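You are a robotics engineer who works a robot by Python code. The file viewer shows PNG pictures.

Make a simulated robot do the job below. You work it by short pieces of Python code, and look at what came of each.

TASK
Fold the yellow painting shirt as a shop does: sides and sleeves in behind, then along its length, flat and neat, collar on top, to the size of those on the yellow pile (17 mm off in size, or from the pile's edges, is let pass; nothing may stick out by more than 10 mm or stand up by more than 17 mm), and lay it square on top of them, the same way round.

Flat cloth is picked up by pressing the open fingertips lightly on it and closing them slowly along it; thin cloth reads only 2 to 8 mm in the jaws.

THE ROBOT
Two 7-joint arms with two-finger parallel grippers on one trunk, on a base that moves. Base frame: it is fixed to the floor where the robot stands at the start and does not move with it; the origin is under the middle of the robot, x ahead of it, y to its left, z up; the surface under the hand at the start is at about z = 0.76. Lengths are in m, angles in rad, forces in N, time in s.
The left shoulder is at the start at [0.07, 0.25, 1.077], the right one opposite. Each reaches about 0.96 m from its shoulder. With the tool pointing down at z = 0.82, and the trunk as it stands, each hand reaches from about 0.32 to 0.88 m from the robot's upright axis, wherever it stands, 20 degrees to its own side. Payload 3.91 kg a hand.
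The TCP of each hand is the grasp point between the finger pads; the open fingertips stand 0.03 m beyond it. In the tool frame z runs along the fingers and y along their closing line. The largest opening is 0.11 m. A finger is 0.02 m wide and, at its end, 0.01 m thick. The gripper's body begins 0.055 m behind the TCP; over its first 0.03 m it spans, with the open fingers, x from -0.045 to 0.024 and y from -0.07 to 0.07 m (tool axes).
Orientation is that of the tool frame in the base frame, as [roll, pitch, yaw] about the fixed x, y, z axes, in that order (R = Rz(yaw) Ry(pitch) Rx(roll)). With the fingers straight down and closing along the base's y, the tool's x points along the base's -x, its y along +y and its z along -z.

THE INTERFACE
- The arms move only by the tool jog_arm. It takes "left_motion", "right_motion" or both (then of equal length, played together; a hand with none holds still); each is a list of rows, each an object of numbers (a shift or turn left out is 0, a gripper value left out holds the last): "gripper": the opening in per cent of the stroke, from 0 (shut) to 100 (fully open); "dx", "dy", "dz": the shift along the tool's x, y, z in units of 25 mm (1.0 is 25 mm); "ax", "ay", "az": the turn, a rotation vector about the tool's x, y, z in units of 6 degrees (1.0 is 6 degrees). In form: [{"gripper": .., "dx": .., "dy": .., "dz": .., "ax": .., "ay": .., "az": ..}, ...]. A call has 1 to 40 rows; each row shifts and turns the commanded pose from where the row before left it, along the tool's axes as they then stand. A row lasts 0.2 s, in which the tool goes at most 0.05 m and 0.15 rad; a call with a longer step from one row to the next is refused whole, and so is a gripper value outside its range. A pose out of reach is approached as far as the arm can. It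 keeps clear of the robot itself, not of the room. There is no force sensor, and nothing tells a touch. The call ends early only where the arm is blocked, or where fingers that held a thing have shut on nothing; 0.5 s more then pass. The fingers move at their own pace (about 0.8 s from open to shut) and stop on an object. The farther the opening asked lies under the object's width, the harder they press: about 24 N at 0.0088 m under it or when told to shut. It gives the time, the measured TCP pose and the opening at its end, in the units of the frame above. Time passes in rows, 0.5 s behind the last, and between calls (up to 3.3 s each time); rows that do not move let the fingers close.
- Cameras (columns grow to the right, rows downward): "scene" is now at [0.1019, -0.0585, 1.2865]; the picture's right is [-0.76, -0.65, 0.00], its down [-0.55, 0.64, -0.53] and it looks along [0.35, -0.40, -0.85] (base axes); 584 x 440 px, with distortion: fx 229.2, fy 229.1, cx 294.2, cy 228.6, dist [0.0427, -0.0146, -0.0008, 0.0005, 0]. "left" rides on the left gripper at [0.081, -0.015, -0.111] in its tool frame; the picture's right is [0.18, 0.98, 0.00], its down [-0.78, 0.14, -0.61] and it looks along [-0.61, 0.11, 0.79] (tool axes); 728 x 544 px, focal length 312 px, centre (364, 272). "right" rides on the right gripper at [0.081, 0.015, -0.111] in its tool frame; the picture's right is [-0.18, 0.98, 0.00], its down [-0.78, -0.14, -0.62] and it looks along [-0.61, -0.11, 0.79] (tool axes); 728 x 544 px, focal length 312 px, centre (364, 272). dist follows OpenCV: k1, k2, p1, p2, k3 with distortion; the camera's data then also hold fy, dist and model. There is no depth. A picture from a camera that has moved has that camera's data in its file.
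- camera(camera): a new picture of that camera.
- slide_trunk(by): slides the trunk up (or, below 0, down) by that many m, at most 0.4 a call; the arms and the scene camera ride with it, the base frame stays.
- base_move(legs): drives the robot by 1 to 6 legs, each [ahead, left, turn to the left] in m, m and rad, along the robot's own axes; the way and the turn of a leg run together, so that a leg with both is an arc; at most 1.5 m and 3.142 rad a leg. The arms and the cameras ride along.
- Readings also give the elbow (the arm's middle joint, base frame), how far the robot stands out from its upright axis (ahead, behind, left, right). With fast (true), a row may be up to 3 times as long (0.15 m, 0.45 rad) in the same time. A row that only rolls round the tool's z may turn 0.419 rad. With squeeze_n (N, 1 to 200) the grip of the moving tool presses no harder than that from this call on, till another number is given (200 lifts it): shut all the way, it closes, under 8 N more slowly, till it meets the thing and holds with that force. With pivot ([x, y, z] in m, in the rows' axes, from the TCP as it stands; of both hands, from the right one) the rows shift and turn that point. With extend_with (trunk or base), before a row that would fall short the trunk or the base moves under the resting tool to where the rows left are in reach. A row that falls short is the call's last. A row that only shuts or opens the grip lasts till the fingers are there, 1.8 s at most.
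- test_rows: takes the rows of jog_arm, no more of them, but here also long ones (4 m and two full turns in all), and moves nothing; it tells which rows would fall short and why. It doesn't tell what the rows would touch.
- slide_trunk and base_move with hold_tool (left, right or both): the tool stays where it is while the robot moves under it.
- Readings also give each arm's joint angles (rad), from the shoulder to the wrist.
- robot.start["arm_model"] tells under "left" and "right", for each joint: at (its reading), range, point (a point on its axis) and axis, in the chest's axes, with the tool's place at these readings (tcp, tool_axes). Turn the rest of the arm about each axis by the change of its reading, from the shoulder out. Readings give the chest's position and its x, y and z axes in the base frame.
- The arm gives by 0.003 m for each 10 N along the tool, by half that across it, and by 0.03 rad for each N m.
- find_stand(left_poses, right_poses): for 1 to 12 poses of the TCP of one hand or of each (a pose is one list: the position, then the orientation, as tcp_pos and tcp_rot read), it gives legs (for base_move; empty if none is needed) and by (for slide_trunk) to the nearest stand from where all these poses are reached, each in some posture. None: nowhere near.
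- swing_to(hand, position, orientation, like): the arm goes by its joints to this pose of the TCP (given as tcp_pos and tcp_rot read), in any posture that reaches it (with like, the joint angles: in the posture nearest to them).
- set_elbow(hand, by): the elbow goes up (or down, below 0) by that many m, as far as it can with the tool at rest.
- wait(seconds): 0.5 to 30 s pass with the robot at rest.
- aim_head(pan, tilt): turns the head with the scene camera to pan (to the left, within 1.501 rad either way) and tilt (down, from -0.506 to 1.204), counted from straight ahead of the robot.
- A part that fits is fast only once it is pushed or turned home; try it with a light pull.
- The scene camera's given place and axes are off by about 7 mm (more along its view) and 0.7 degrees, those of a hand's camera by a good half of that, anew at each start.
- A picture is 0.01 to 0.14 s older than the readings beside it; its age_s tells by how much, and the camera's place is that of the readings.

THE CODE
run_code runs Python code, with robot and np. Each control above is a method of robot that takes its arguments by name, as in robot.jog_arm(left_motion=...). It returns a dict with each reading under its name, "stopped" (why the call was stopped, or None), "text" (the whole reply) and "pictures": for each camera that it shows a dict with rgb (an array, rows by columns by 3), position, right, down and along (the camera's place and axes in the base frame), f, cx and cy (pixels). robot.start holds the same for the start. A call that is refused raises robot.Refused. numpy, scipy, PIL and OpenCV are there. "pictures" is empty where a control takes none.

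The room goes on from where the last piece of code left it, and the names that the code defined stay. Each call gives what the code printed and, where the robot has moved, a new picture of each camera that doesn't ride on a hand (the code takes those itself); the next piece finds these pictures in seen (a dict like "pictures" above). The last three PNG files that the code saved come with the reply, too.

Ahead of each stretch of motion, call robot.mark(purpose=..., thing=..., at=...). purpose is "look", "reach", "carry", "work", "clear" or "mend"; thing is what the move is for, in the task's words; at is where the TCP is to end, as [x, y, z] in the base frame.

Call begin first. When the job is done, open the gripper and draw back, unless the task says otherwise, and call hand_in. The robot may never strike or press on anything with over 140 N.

Request:
begin()

```text
The code runs in /workdir/runs/start0.
time_s: 0.0
left_tcp_pos: [0.541, -0.0424, 1.0228]
left_tcp_rot: [3.138, 0.005, -3.138]
left_grip_width: 0.1099
left_joint angles: [1.768, 0.216, -1.459, 1.597, -1.379, 1.717, -1.735]
left_elbow: [0.4571, 0.317, 1.1569]
right_tcp_pos: [0.3925, -0.6031, 1.0537]
right_tcp_rot: [3.133, 0.002, -3.141]
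right_grip_width: 0.1099
right_joint angles: [0.466, 1.97, -0.346, 1.822, 1.96, -1.62, 0.103]
right_elbow: [0.0198, -0.621, 1.2191]
trunk travel left (down, up): [-0.512, 0.428]
robot x, y, heading: [0.0006, -0.0015, 0.0]
stands out: [0.59, 0.29, 0.38, 0.69]
chest position: [0.0033, -0.0024, 1.0763]
chest axes: [[1.0, 0.0, -0.003], [0.0, 1.0, 0.002], [0.003, -0.002, 1.0]]
head pan, tilt: [-0.862, 1.005]
at 0 s; pictures: scene
```

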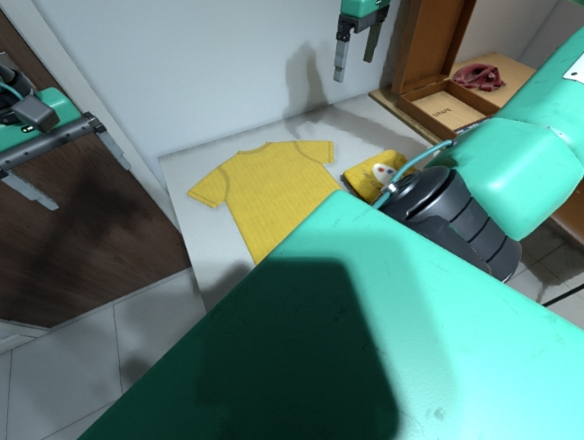

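```python
import numpy as np, json
from PIL import Image
print(robot.start.keys())
for k,v in robot.start.items():
    if k not in('pictures',): print(k, v)
L=robot.camera(camera='left'); R=robot.camera(camera='right'); S=robot.camera(camera='scene')
for n,p in (('left',L),('right',R),('scene',S)):
    pc=p['pictures'][n]
    print(n,{k:v for k,v in pc.items() if k!='rgb'})
    im=Image.fromarray(pc['rgb'])
    if n=='scene': im=im.resize((im.width*2,im.height*2),Image.LANCZOS)
    im.save(n+'.png')
```

```text
dict_keys(['stopped', 'text', 'time_s', 'left_tcp_pos', 'left_tcp_rot', 'left_grip_width', 'left_joint angles', 'left_elbow', 'right_tcp_pos', 'right_tcp_rot', 'right_grip_width', 'right_joint angles', 'right_elbow', 'trunk travel left (down, up)', 'robot x, y, heading', 'stands out', 'chest position', 'chest axes', 'head pan, tilt', 'pictures', 'arm_model'])
stopped None
text time_s: 0.0
left_tcp_pos: [0.541, -0.0424, 1.0228]
left_tcp_rot: [3.138, 0.005, -3.138]
left_grip_width: 0.1099
left_joint angles: [1.768, 0.216, -1.459, 1.597, -1.379, 1.717, -1.735]
left_elbow: [0.4571, 0.317, 1.1569]
right_tcp_pos: [0.3925, -0.6031, 1.0537]
right_tcp_rot: [3.133, 0.002, -3.141]
right_grip_width: 0.1099
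right_joint angles: [0.466, 1.97, -0.346, 1.822, 1.96, -1.62, 0.103]
right_elbow: [0.0198, -0.621, 1.2191]
trunk travel left (down, up): [-0.512, 0.428]
robot x, y, heading: [0.0006, -0.0015, 0.0]
stands out: [0.59, 0.29, 0.38, 0.69]
chest position: [0.0033, -0.0024, 1.0763]
chest axes: [[1.0, 0.0, -0.003], [0.0, 1.0, 0.002], [0.003, -0.002, 1.0]]
head pan, tilt: [-0.862, 1.005]
time_s 0.0
left_tcp_pos [0.541, -0.0424, 1.0228]
left_tcp_rot [3.138, 0.005, -3.138]
left_grip_width 0.1099
left_joint angles [1.768, 0.216, -1.459, 1.597, -1.379, 1.717, -1.735]
left_elbow [0.4571, 0.317, 1.1569]
right_tcp_pos [0.3925, -0.6031, 1.0537]
right_tcp_rot [3.133, 0.002, -3.141]
right_grip_width 0.1099
right_joint angles [0.466, 1.97, -0.346, 1.822, 1.96, -1.62, 0.103]
right_elbow [0.0198, -0.621, 1.2191]
trunk travel left (down, up) [-0.512, 0.428]
robot x, y, heading [0.0006, -0.0015, 0.0]
stands out [0.59, 0.29, 0.38, 0.69]
chest position [0.0033, -0.0024, 1.0763]
chest axes [[1.0, 0.0, -0.003], [0.0, 1.0, 0.002], [0.003, -0.002, 1.0]]
head pan, tilt [-0.862, 1.005]
arm_model {'left': {'at': [1.76872, 0.21712, -1.45875, 1.5961, -1.37933, 1.71793, -1.73486], 'range': [[-1.15192, 2.96706], [-0.40143, 2.56563], [-2.56563, 2.56563], [0.03491, 2.51327], [-2.86234, 2.86234], [-2.00713, 2.00713], [-3.00197, 3.00197]], 'point': [[0.0667, 0.1766, 0.0002], [0.0667, 0.2522, 0.0], [0.1816, 0.2781, 0.0234], [0.4532, 0.3191, 0.0809], [0.4918, 0.2074, 0.1026], [0.5328, -0.038, 0.1401], [0.5334, -0.038, 0.0851]], 'axis': [[0.0, -1.0, 0.002], [-0.1996, 0.002, 0.9799], [-0.9569, -0.2158, -0.1945], [0.222, -0.1112, -0.9687], [-0.1631, 0.9753, -0.1493], [0.986, 0.1664, 0.0103], [-0.0106, 0.001, 0.9999]], 'slides': [False, False, False, False, False, False, False], 'tcp': [0.5348, -0.0382, -0.0499], 'tool_axes':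 [[-0.9999, -0.0032, -0.0106], [-0.0032, 1.0, -0.0011], [0.0106, -0.001, -0.9999]]}, 'right': {'at': [0.46653, 1.97083, -0.3447, 1.82177, 1.95913, -1.62036, 0.10228], 'range': [[-1.15192, 2.96706], [-0.40143, 2.56563], [-2.56563, 2.56563], [0.03491, 2.51327], [-2.86234, 2.86234], [-2.00713, 2.00713], [-3.00197, 3.00197]], 'point': [[0.0667, -0.1722, 0.0009], [0.0667, -0.2478, 0.001], [0.0456, -0.3583, 0.0429], [0.0158, -0.6186, 0.1436], [0.1349, -0.6251, 0.1579], [0.3848, -0.5996, 0.1723], [0.3852, -0.5994, 0.1173]], 'axis': [[0.0, -1.0, 0.002], [-0.8917, -0.0009, -0.4525], [-0.1762, -0.9204, 0.3491], [-0.091, 0.3684, 0.9252], [0.9932, 0.1014, 0.0573], [0.1017, -0.9948, -0.0033], [0.0074, 0.0041, -1.0]], 'slides': [False, False, False, False, False, False, False], 'tcp': [0.3862, -0.5988, -0.0177], 'tool_axes': [[-1.0, 0.0005, -0.0074], [0.0005, 1.0, 0.0041], [0.0074, 0.0041, -1.0]]}}
left {'position': array([ 0.4603, -0.0569,  1.1344]), 'right': array([-0.1795,  0.9837,  0.0022]), 'down': array([0.7711, 0.1393, 0.6213]), 'along': array([ 0.6109,  0.1133, -0.7836]), 'f': 312.4, 'cx': 364.0, 'cy': 272.0, 'age_s': 0.047}
right {'position': array([ 0.3107, -0.5881,  1.1642]), 'right': array([0.1803, 0.9836, 0.009 ]), 'down': array([ 0.7732, -0.1474,  0.6168]), 'along': array([ 0.608 , -0.1043, -0.7871]), 'f': 312.4, 'cx': 364.0, 'cy': 272.0, 'age_s': 0.04}
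scene {'position': array([ 0.1019, -0.0585,  1.2865]), 'right': array([-0.7591, -0.651 ,  0.001 ]), 'down': array([-0.5515,  0.6422, -0.5324]), 'along': array([ 0.3459, -0.4047, -0.8465]), 'f': 229.2, 'cx': 294.2, 'cy': 228.6, 'fy': 229.1, 'dist': array([ 0.0427, -0.0146, -0.0008,  0.0005,  0.    ]), 'model': 'radial', 'age_s': 0.022}
at 0 s; pictures: left.png, right.png, scene.png
```

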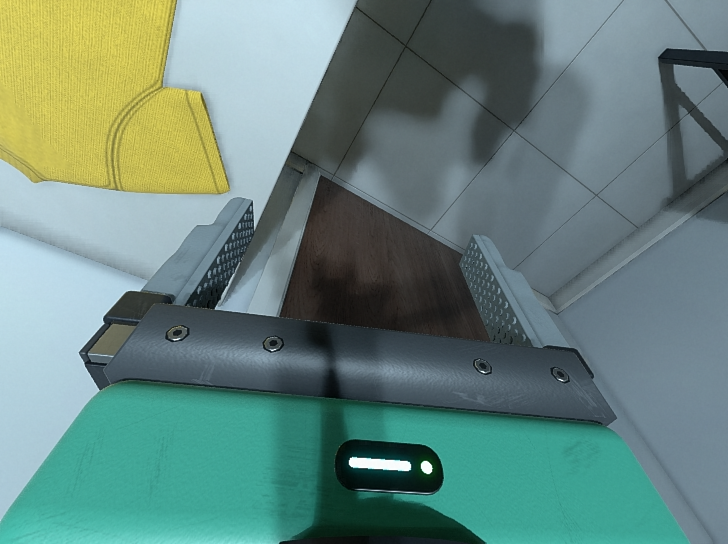

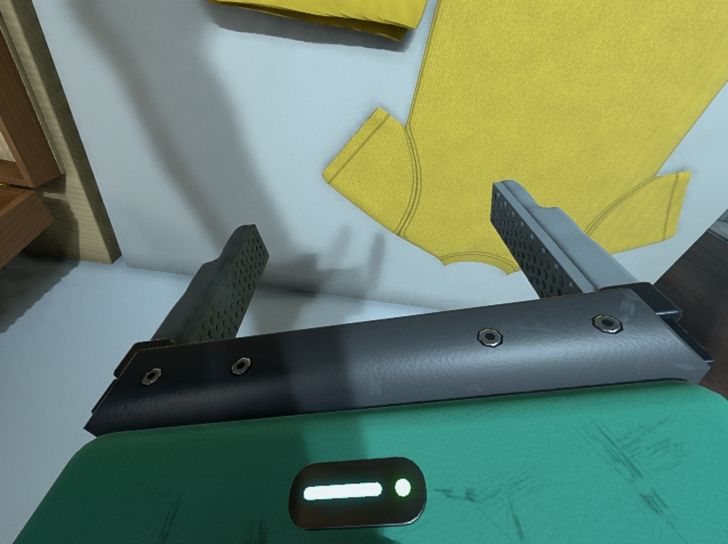

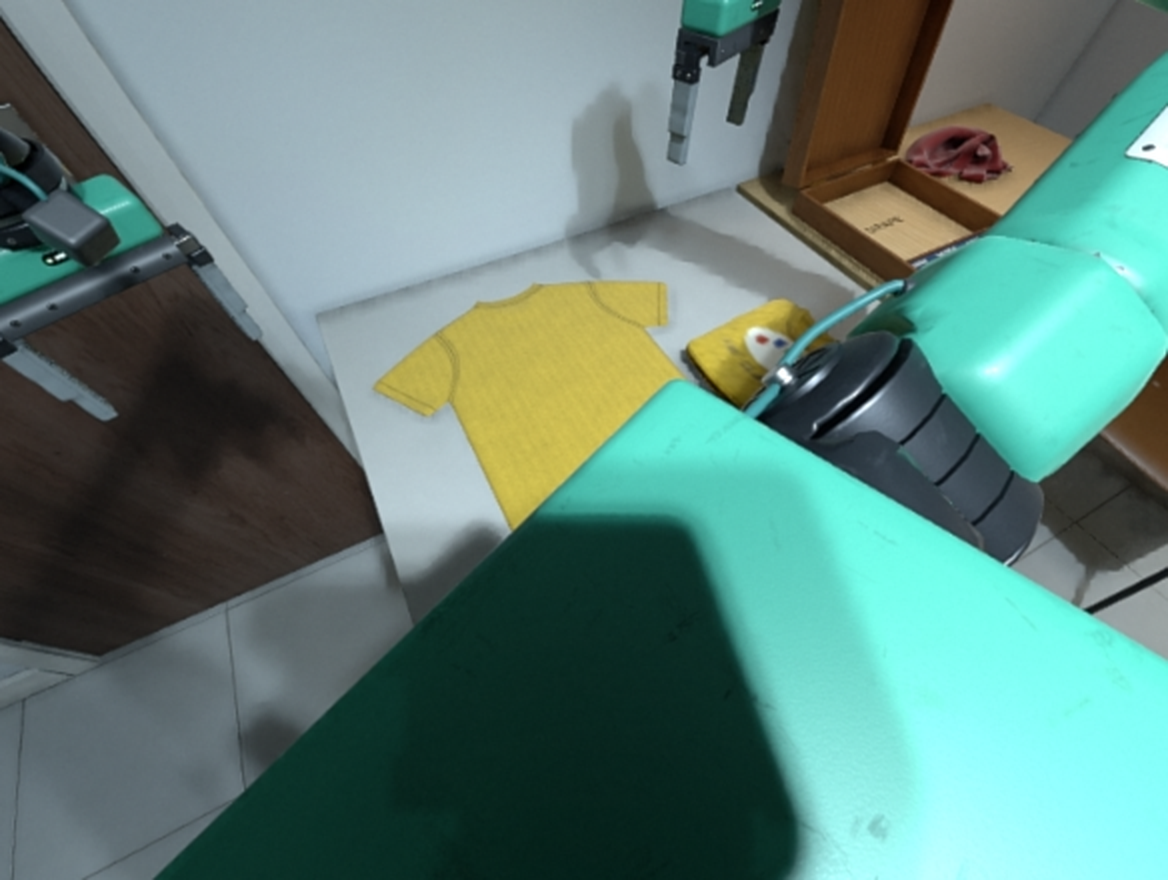

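```python
import cv2
from PIL import ImageDraw
def proj(pc,P):
    P=np.asarray(P,float); d=P-pc['position']
    x=d@pc['right']; y=d@pc['down']; z=d@pc['along']
    z=np.where(z<1e-3,np.nan,z)
    x=x/z;y=y/z
    if 'dist' in pc:
        k1,k2,p1,p2,k3=pc['dist']; r2=x*x+y*y
        r2=np.where(r2>3.2,np.nan,r2)
        f=1+k1*r2+k2*r2**2+k3*r2**3
        x,y=x*f+2*p1*x*y+p2*(r2+2*x*x), y*f+p1*(r2+2*y*y)+2*p2*x*y
    return np.stack([pc['cx']+pc['f']*x, pc['cy']+pc.get('fy',pc['f'])*y],-1)
def ray(pc,uv):
    u,v=uv
    x=(u-pc['cx'])/pc['f']; y=(v-pc['cy'])/pc.get('fy',pc['f'])
    if 'dist' in pc:
        K=np.array([[pc['f'],0,pc['cx']],[0,pc['fy'],pc['cy']],[0,0,1]])
        x,y=cv2.undistortPointsIter(np.array([[[u,v]]],float),K,np.array(pc['dist']),None,None,(cv2.TERM_CRITERIA_COUNT,50,0))[0,0]
    d=x*pc['right']+y*pc['down']+pc['along']
    return d/np.linalg.norm(d)
def hit(pc,uv,z=0.76):
    d=ray(pc,uv); return pc['position']+d*(z-pc['position'][2])/d[2]
def tri(obs):
    A=np.zeros((3,3));b=np.zeros(3)
    for pc,uv in obs:
        d=ray(pc,uv);M=np.eye(3)-np.outer(d,d);A+=M;b+=M@pc['position']
    X=np.linalg.solve(A,b)
    return X,[float(np.linalg.norm(proj(pc,X)-uv)) for pc,uv in obs]
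def ortho(pc,x0,x1,y0,y1,z=0.76,res=0.001,grid=0.05,name=None,O=(0,0),th=0):
    # picture up = +x, picture left = +y ; frame turned by th about O
    xs=np.arange(x1,x0,-res); ys=np.arange(y1,y0,-res)
    X,Y=np.meshgrid(xs,ys,indexing='ij')
    c,s=np.cos(th),np.sin(th)
    P=np.stack([O[0]+c*X-s*Y,O[1]+s*X+c*Y,np.full_like(X,z)],-1)
    uv=np.nan_to_num(proj(pc,P),nan=-10).astype(np.float32)
    im=cv2.remap(pc['rgb'],uv[...,0],uv[...,1],cv2.INTER_CUBIC)
    raw=im.copy()
    I=Image.fromarray(im)
    if grid:
        D=ImageDraw.Draw(I,'RGBA')
        for x in np.arange(np.ceil(x0/grid)*grid,x1,grid):
            r=(x1-x)/res; D.line([(0,r),(I.width,r)],fill=(0,0,255,70)); D.text((2,r),f'{x:.2f}',fill=(255,0,0,255))
        for y in np.arange(np.ceil(y0/grid)*grid,y1,grid):
            r=(y1-y)/res; D.line([(r,0),(r,I.height)],fill=(0,0,255,70)); D.text((r+2,2),f'{y:.2f}',fill=(255,0,0,255))
    if name: I.save(name)
    return raw
L0=L['pictures']['left'];R0=R['pictures']['right'];S0=S['pictures']['scene']
for n,pc in (('oL',L0),('oR',R0),('oS',S0)):
    ortho(pc,0.0,0.9,-1.1,0.1,name=n+'.png')
```

```text
at 0 s; pictures: oL.png, oR.png, oS.png
```

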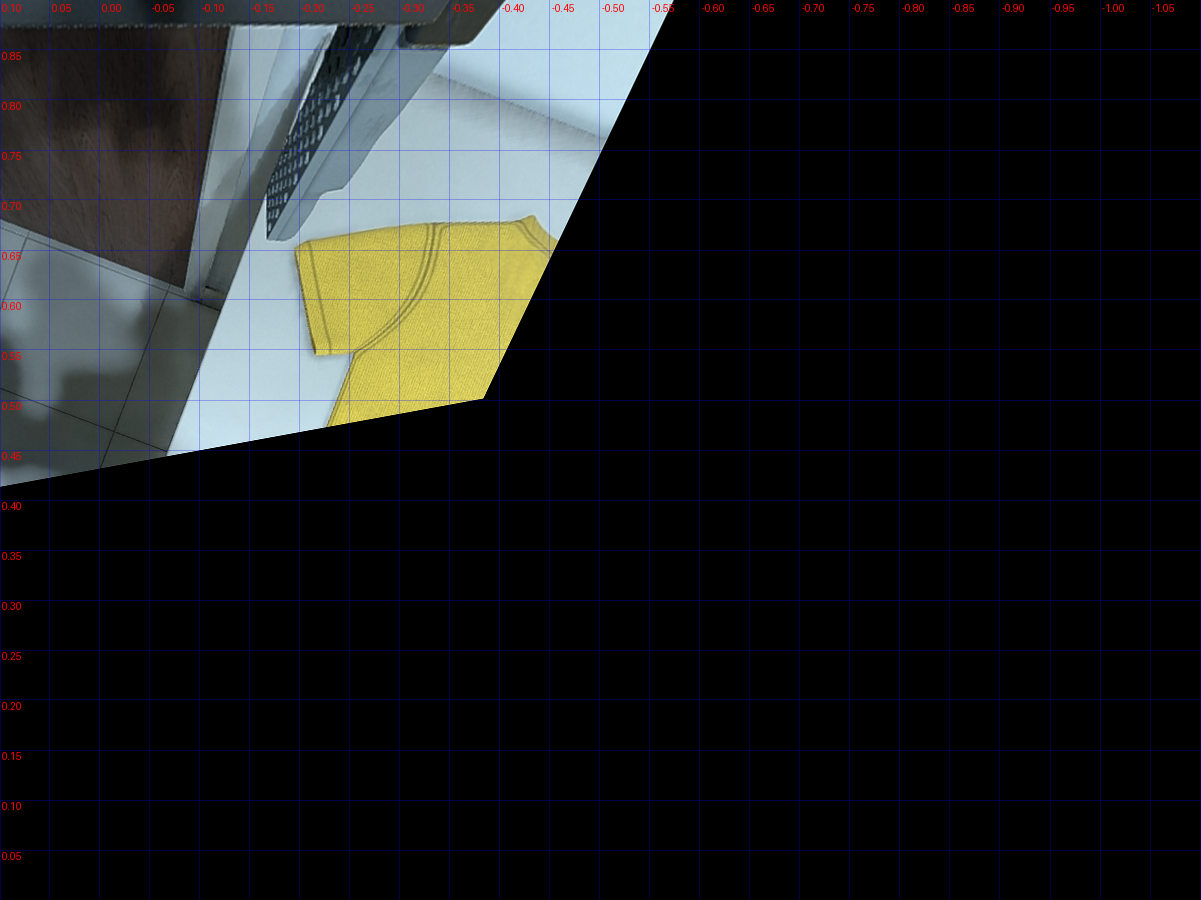

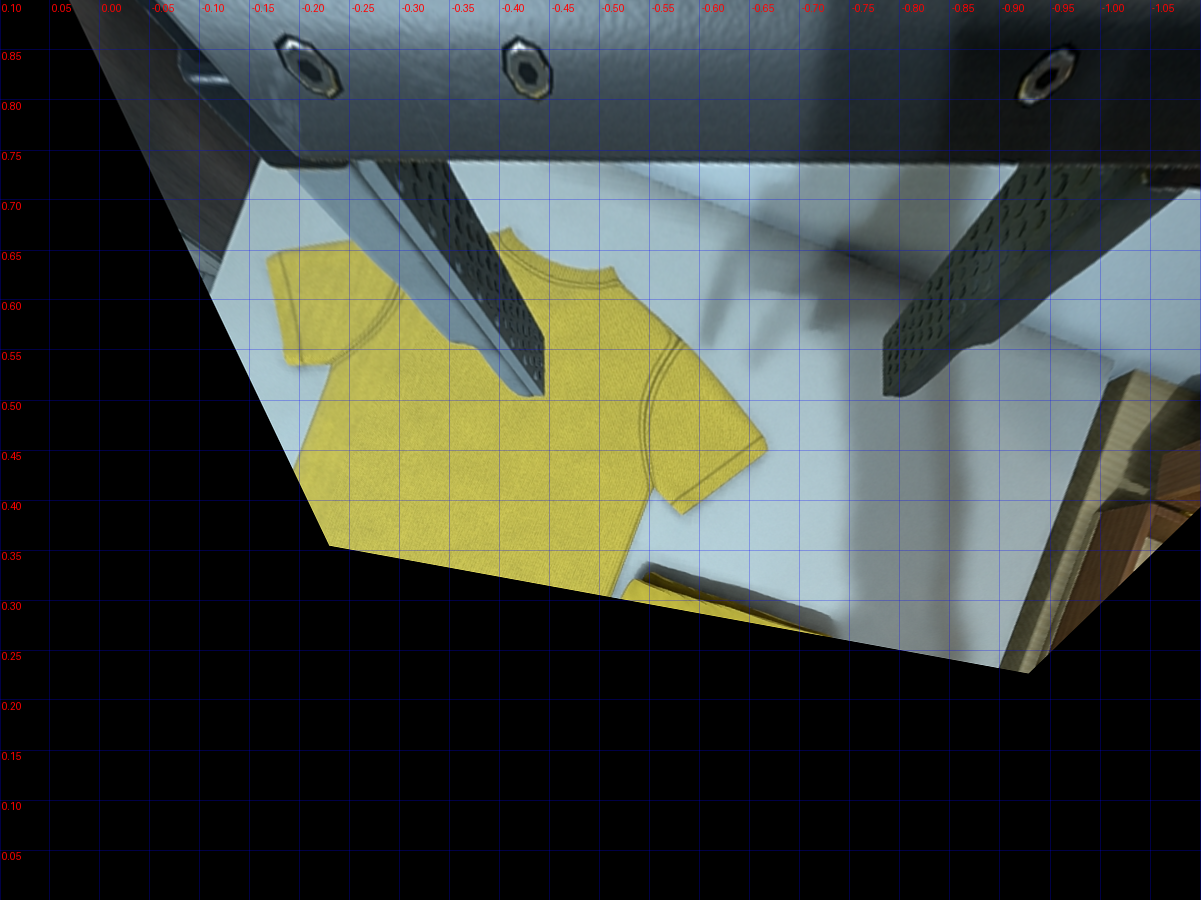

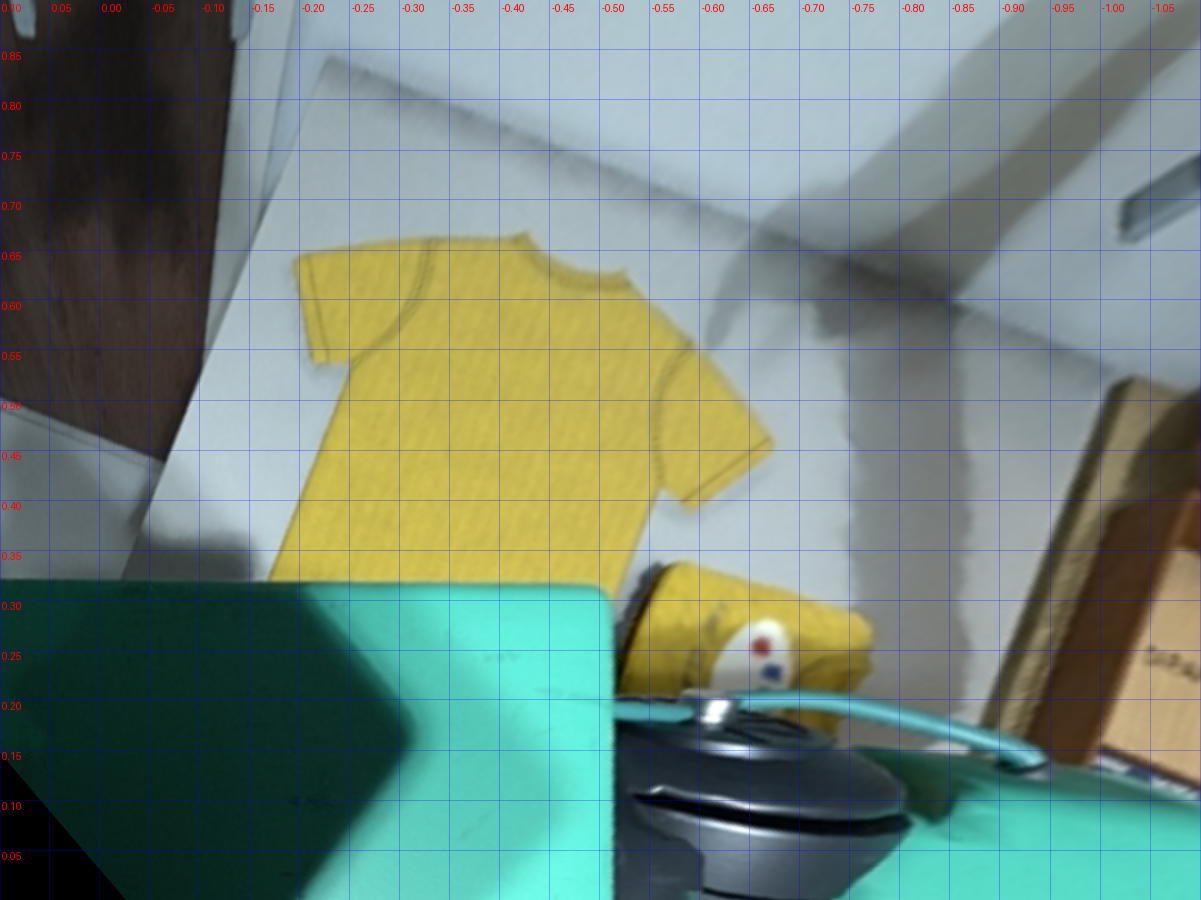

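```python
def crop(pc,u0,v0,u1,v1,s=4,name='c.png',g=10):
    im=Image.fromarray(pc['rgb']).crop((u0,v0,u1,v1)).resize(((u1-u0)*s,(v1-v0)*s),Image.BICUBIC)
    D=ImageDraw.Draw(im,'RGBA')
    if g:
        for u in range((u0//g+1)*g,u1,g):
            D.line([((u-u0+.5)*s,0),((u-u0+.5)*s,6)],fill=(255,0,0,255))
            if u%(2*g)==0: D.text(((u-u0)*s,8),str(u),fill=(255,0,0,255))
        for v in range((v0//g+1)*g,v1,g):
            D.line([(0,(v-v0+.5)*s),(6,(v-v0+.5)*s)],fill=(255,0,0,255))
            if v%(2*g)==0: D.text((8,(v-v0)*s-4),str(v),fill=(255,0,0,255))
    im.save(name)
def opx(pc,px,py,x1=0.9,y1=0.1): return proj(pc,[x1-py*0.001,y1-px*0.001,0.76])
pts={'sleeveL_top':dict(L=(295,248),R=(266,259),S=(292,260)),
     'sleeveL_bot':dict(L=(315,354),R=(286,364),S=(311,364)),
     'armpitL':dict(L=(354,353),R=(331,365),S=(350,362)),
     'collarL':dict(L=(533,215),R=(511,228),S=(528,232)),
     'collarR':dict(R=(613,266),S=(626,270)),
     'sleeveR_top':dict(R=(768,449),S=(775,448)),
     'sleeveR_bot':dict(R=(682,515),S=(691,513)),
     'armpitR':dict(R=(654,487),S=(661,487))}
C=dict(L=L0,R=R0,S=S0)
for k,d in pts.items():
    X,e=tri([(C[c],opx(C[c],*p)) for c,p in d.items()]); print(k,X.round(4),np.round(e,1))
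for uv in [(543,305),(583,285),(552,218),(583,245),(545,260)]:
    print(uv,hit(S0,uv,0).round(2),hit(S0,uv,0.4).round(2),hit(S0,uv,0.76).round(2))
for uv in [(159,158),(206,310),(368,93)]: print(uv,hit(S0,uv,0.765).round(3))
crop(S0,330,100,584,320,4,'c.png')
```

```text
sleeveL_top [ 0.6316 -0.1863  0.7772] [8.9 4.3 2.7]
sleeveL_bot [ 0.5317 -0.2057  0.7754] [11.7  6.5  2.6]
armpitL [ 0.534  -0.2447  0.7722] [11.2  6.2  1.9]
collarL [ 0.6667 -0.4187  0.7704] [9.1 3.1 2.7]
collarR [ 0.6209 -0.516   0.7725] [1.6 0.8]
sleeveR_top [ 0.448  -0.6668  0.767 ] [0.5 0.2]
sleeveR_bot [ 0.3829 -0.5823  0.7685] [0.5 0.2]
armpitR [ 0.4104 -0.5549  0.7664] [0.9 0.3]
(543, 305) [-0.7  -1.17  0.  ] [-0.45 -0.83  0.4 ] [-0.22 -0.51  0.76]
(583, 285) [-0.84 -1.44  0.  ] [-0.55 -1.01  0.4 ] [-0.28 -0.62  0.76]
(552, 218) [-0.61 -1.85  0.  ] [-0.39 -1.29  0.4 ] [-0.19 -0.79  0.76]
(583, 245) [-0.8  -1.74  0.  ] [-0.52 -1.22  0.4 ] [-0.27 -0.75  0.76]
(545, 260) [-0.65 -1.48  0.  ] [-0.41 -1.03  0.4 ] [-0.2  -0.64  0.76]
(159, 158) [ 0.828 -0.227  0.765]
(206, 310) [ 0.324 -0.023  0.765]
(368, 93) [ 0.516 -1.015  0.765]
at 0 s; pictures: c.png
```

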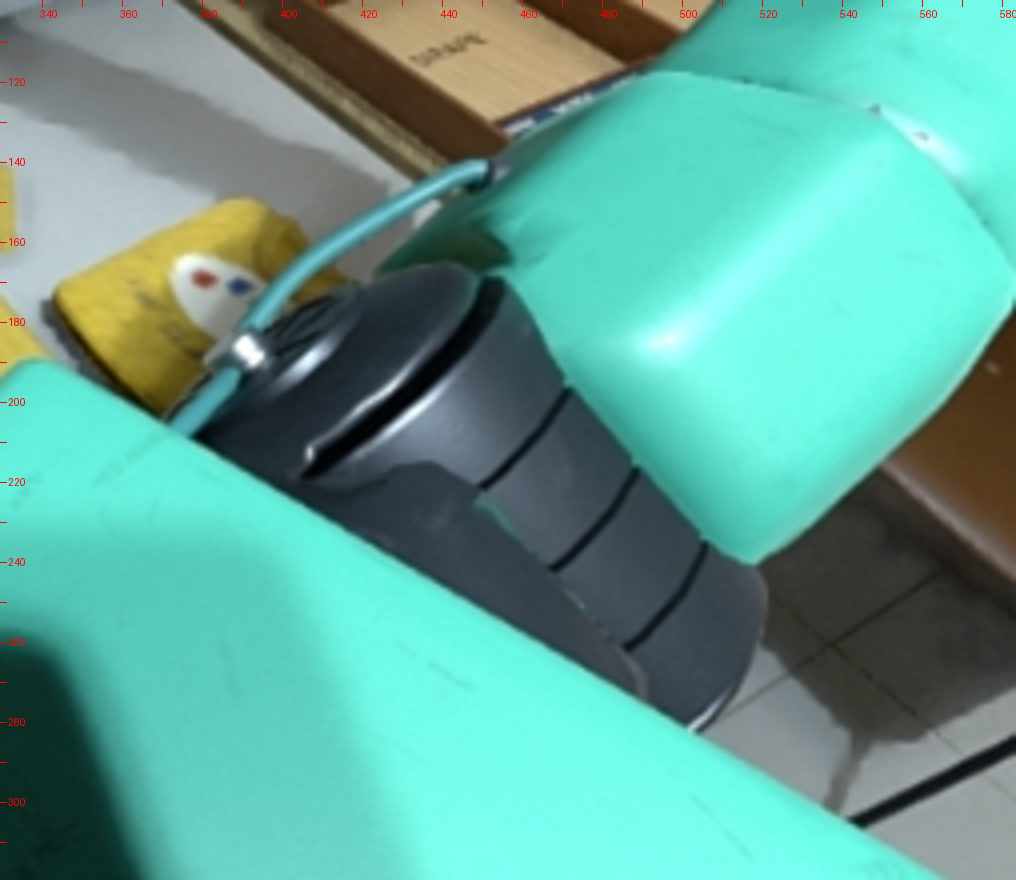

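```python
import time
robot.mark(purpose='reach',thing='yellow painting shirt',at=[0.365,-0.409,1.023])
r=robot.base_move(legs=[[-0.0874,-0.188,-0.384]]); print(r['text'])
r=robot.aim_head(pan=-0.15,tilt=1.1); print(r['text'])
```

```text
time_s: 2.2
left_tcp_pos: [0.3666, -0.4092, 1.0225]
left_tcp_rot: [3.138, 0.003, 2.763]
left_grip_width: 0.1099
left_joint angles: [1.768, 0.216, -1.459, 1.595, -1.379, 1.719, -1.737]
left_elbow: [0.4221, -0.0451, 1.156]
right_tcp_pos: [0.0194, -0.8737, 1.0539]
right_tcp_rot: [3.133, 0.0, 2.758]
right_grip_width: 0.1099
right_joint angles: [0.464, 1.97, -0.342, 1.822, 1.96, -1.621, 0.103]
right_elbow: [-0.334, -0.7521, 1.2189]
trunk travel left (down, up): [-0.512, 0.428]
robot x, y, heading: [-0.1276, -0.1678, -0.379]
stands out: [0.59, 0.29, 0.38, 0.69]
chest position: [-0.1178, -0.1712, 1.0764]
chest axes: [[0.9277, -0.3732, -0.0032], [0.3732, 0.9277, 0.0017], [0.0024, -0.0027, 1.0]]
head pan, tilt: [-0.862, 1.005]
time_s: 3.7
left_tcp_pos: [0.3662, -0.4094, 1.0226]
left_tcp_rot: [3.138, 0.003, 2.763]
left_grip_width: 0.1099
left_joint angles: [1.768, 0.216, -1.459, 1.595, -1.379, 1.719, -1.735]
left_elbow: [0.4219, -0.045, 1.1569]
right_tcp_pos: [0.0191, -0.874, 1.0536]
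right_tcp_rot: [3.133, 0.0, 2.759]
right_grip_width: 0.1099
right_joint angles: [0.466, 1.97, -0.344, 1.82, 1.96, -1.621, 0.103]
right_elbow: [-0.334, -0.7521, 1.2189]
trunk travel left (down, up): [-0.512, 0.428]
robot x, y, heading: [-0.1275, -0.1677, -0.379]
stands out: [0.59, 0.29, 0.38, 0.69]
chest position: [-0.118, -0.1714, 1.0764]
chest axes: [[0.9278, -0.373, -0.003], [0.373, 0.9278, 0.002], [0.0021, -0.003, 1.0]]
head pan, tilt: [-0.15, 1.1]
at 4 s; pictures: scene
```

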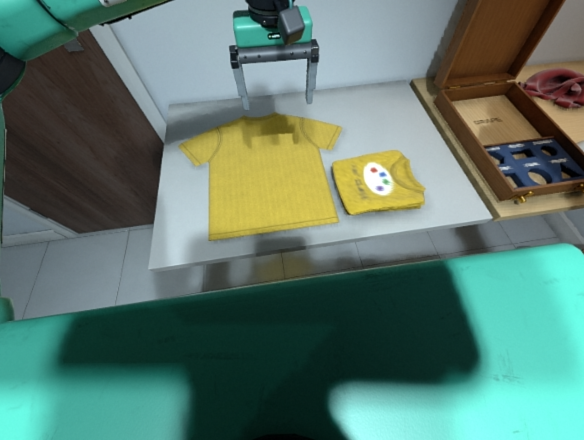

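```python
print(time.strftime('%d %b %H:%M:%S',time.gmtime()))
TH=np.radians(-22.0); O=np.array([-0.1275,-0.1677])
Rz=lambda a: np.array([[np.cos(a),-np.sin(a),0],[np.sin(a),np.cos(a),0],[0,0,1]])
RT=Rz(TH); O3=np.array([O[0],O[1],0])
def T2B(p): return np.asarray(p,float)@RT.T+O3
def B2T(p): return (np.asarray(p,float)-O3)@RT
def cam(n):
    r=robot.camera(camera=n); globals()['last']=r
    return r['pictures'][n]
S1=cam('scene'); L1=cam('left'); R1=cam('right')
print({k:v for k,v in S1.items() if k!='rgb'})
def orthoT(pc,name,z=0.765,box=(0.2,0.95,-0.7,0.45),res=0.001,grid=0.05):
    return ortho(pc,*box,z=z,res=res,grid=grid,name=name,O=O,th=TH)
orthoT(S1,'oS.png'); orthoT(L1,'oL.png')
crop(S1,300,120,460,240,7,'c.png')
print(B2T(last['left_tcp_pos']),B2T(last['right_tcp_pos']))
```

```text
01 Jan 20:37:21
{'position': array([-0.0137, -0.2247,  1.2799]), 'right': array([-0.5083, -0.8612, -0.0015]), 'down': array([-0.7683,  0.4543, -0.4509]), 'along': array([ 0.389 , -0.2281, -0.8926]), 'f': 229.2, 'cx': 294.2, 'cy': 228.6, 'fy': 229.1, 'dist': array([ 0.0427, -0.0146, -0.0008,  0.0005,  0.    ]), 'model': 'radial', 'age_s': 0.031}
Traceback (most recent call last):
  File "code5", line 17, in <module>
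    print(B2T(last['left_tcp_pos']),B2T(last['right_tcp_pos']))
              ~~~~^^^^^^^^^^^^^^^^
KeyError: 'left_tcp_pos'
at 4 s; pictures: oS.png, oL.png, c.png
```

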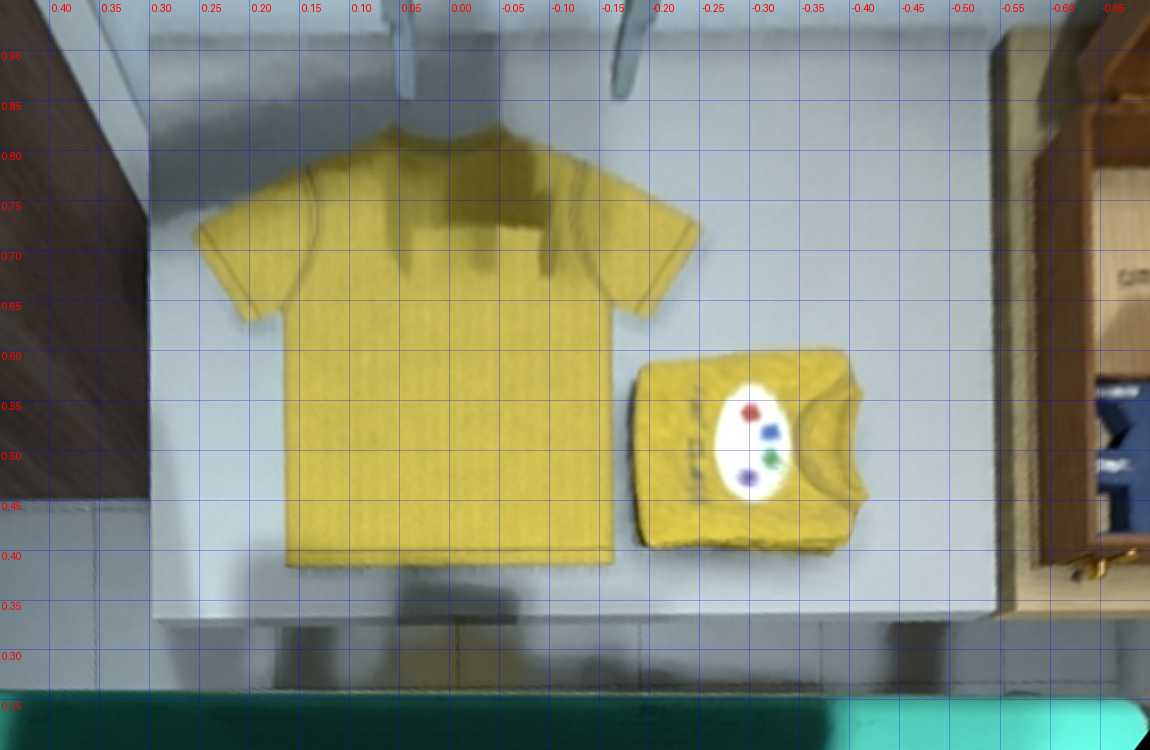

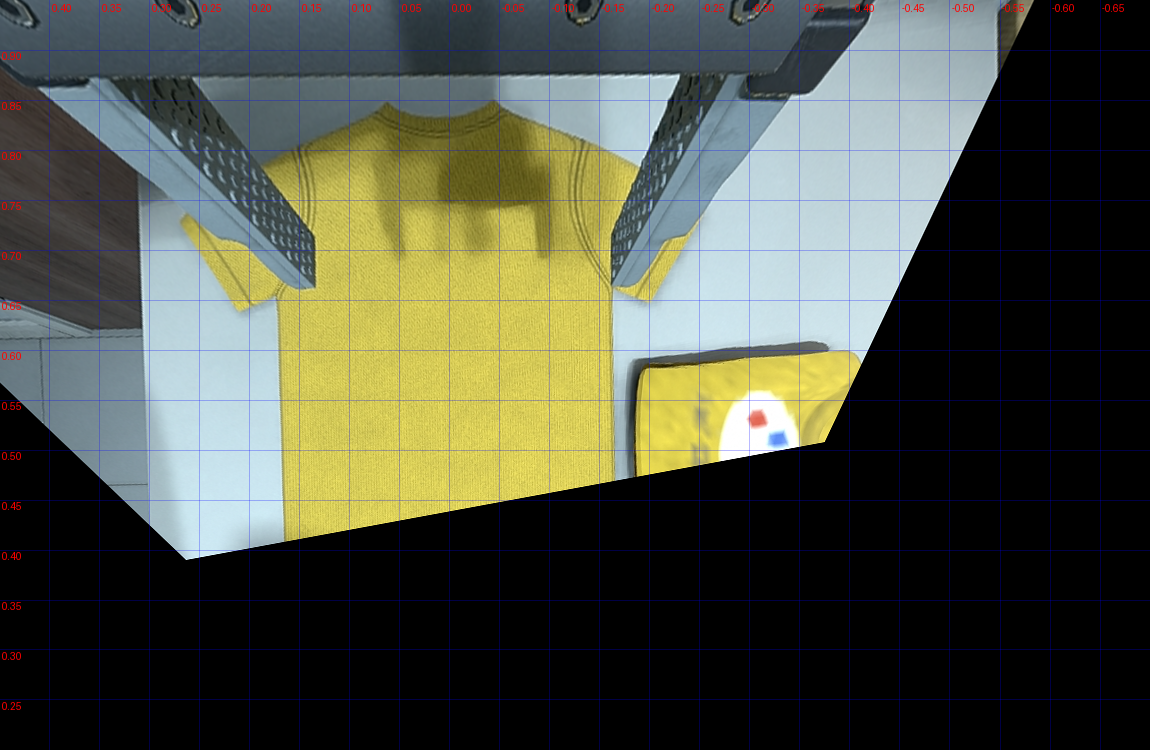

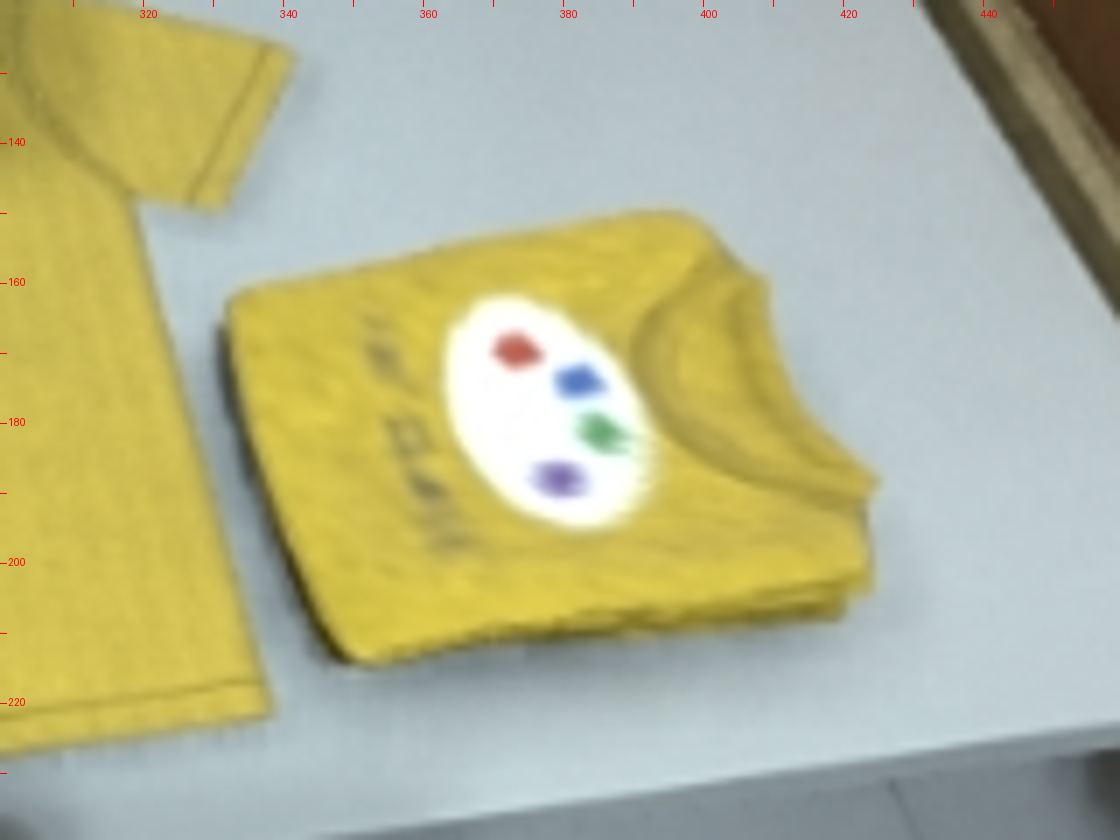

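```python
from scipy.spatial.transform import Rotation as Rot
print(last.keys())
st=r
def toolR(s,h): return Rot.from_euler('xyz',s[h+'_tcp_rot']).as_matrix()
def tipdraw(pc,s,h,name,box,sc=5):
    Rm=toolR(s,h); p=np.array(s[h+'_tcp_pos']); w=s[h+'_grip_width']/2
    print(h,'cam in tool',((pc['position']-p)@Rm).round(4),(pc['right']@Rm).round(4),(pc['down']@Rm).round(4),(pc['along']@Rm).round(4))
    u0,v0,u1,v1=box
    im=Image.fromarray(pc['rgb']).crop(box).resize(((u1-u0)*sc,(v1-v0)*sc),Image.BICUBIC); D=ImageDraw.Draw(im)
    for sg in(-1,1):
        for x in(-.01,.01):
            for y in (w,w+.01):
                uv=proj(pc,p+Rm@np.array([x,sg*y,.03])); a,b=(uv[0]-u0+.5)*sc,(uv[1]-v0+.5)*sc
                D.ellipse([a-3,b-3,a+3,b+3],fill='red'); print(sg,x,y,uv.round(1))
    im.save(name)
tipdraw(L1,st,'left','a.png',(190,170,540,330),4)
tipdraw(R0,robot.start,'right','b.png',(190,160,560,320),4)
Image.fromarray(L1['rgb']).resize((1456,1088),Image.BICUBIC).save('c.png')
```

```text
dict_keys(['stopped', 'text', 'taken', 'pictures'])
left cam in tool [ 0.0808 -0.0138 -0.112 ] [ 0.176   0.9845 -0.001 ] [-0.7742  0.1378 -0.6177] [-0.6079  0.1095  0.7865]
-1 -0.01 0.05495 [255.  227.5]
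-1 -0.01 0.06495 [235.2 224.6]
-1 0.01 0.05495 [253.5 191.7]
-1 0.01 0.06495 [232.1 188.3]
1 -0.01 0.05495 [456.3 257.7]
1 -0.01 0.06495 [473.3 260.3]
1 0.01 0.05495 [470.  226.9]
1 0.01 0.06495 [488.2 229.8]
right cam in tool [ 0.0816  0.016  -0.1105] [-1.809e-01  9.835e-01 -2.000e-04] [-0.7743 -0.1426 -0.6165] [-0.6064 -0.1114  0.7874]
-1 -0.01 0.05495 [268.5 261.9]
-1 -0.01 0.06495 [251.5 264.5]
-1 0.01 0.05495 [254.3 231.3]
-1 0.01 0.06495 [236.2 234.3]
1 -0.01 0.05495 [469.9 230.9]
1 -0.01 0.06495 [489.7 227.9]
1 0.01 0.05495 [470.9 195.3]
1 0.01 0.06495 [492.4 191.7]
at 4 s; pictures: a.png, b.png, c.png
```

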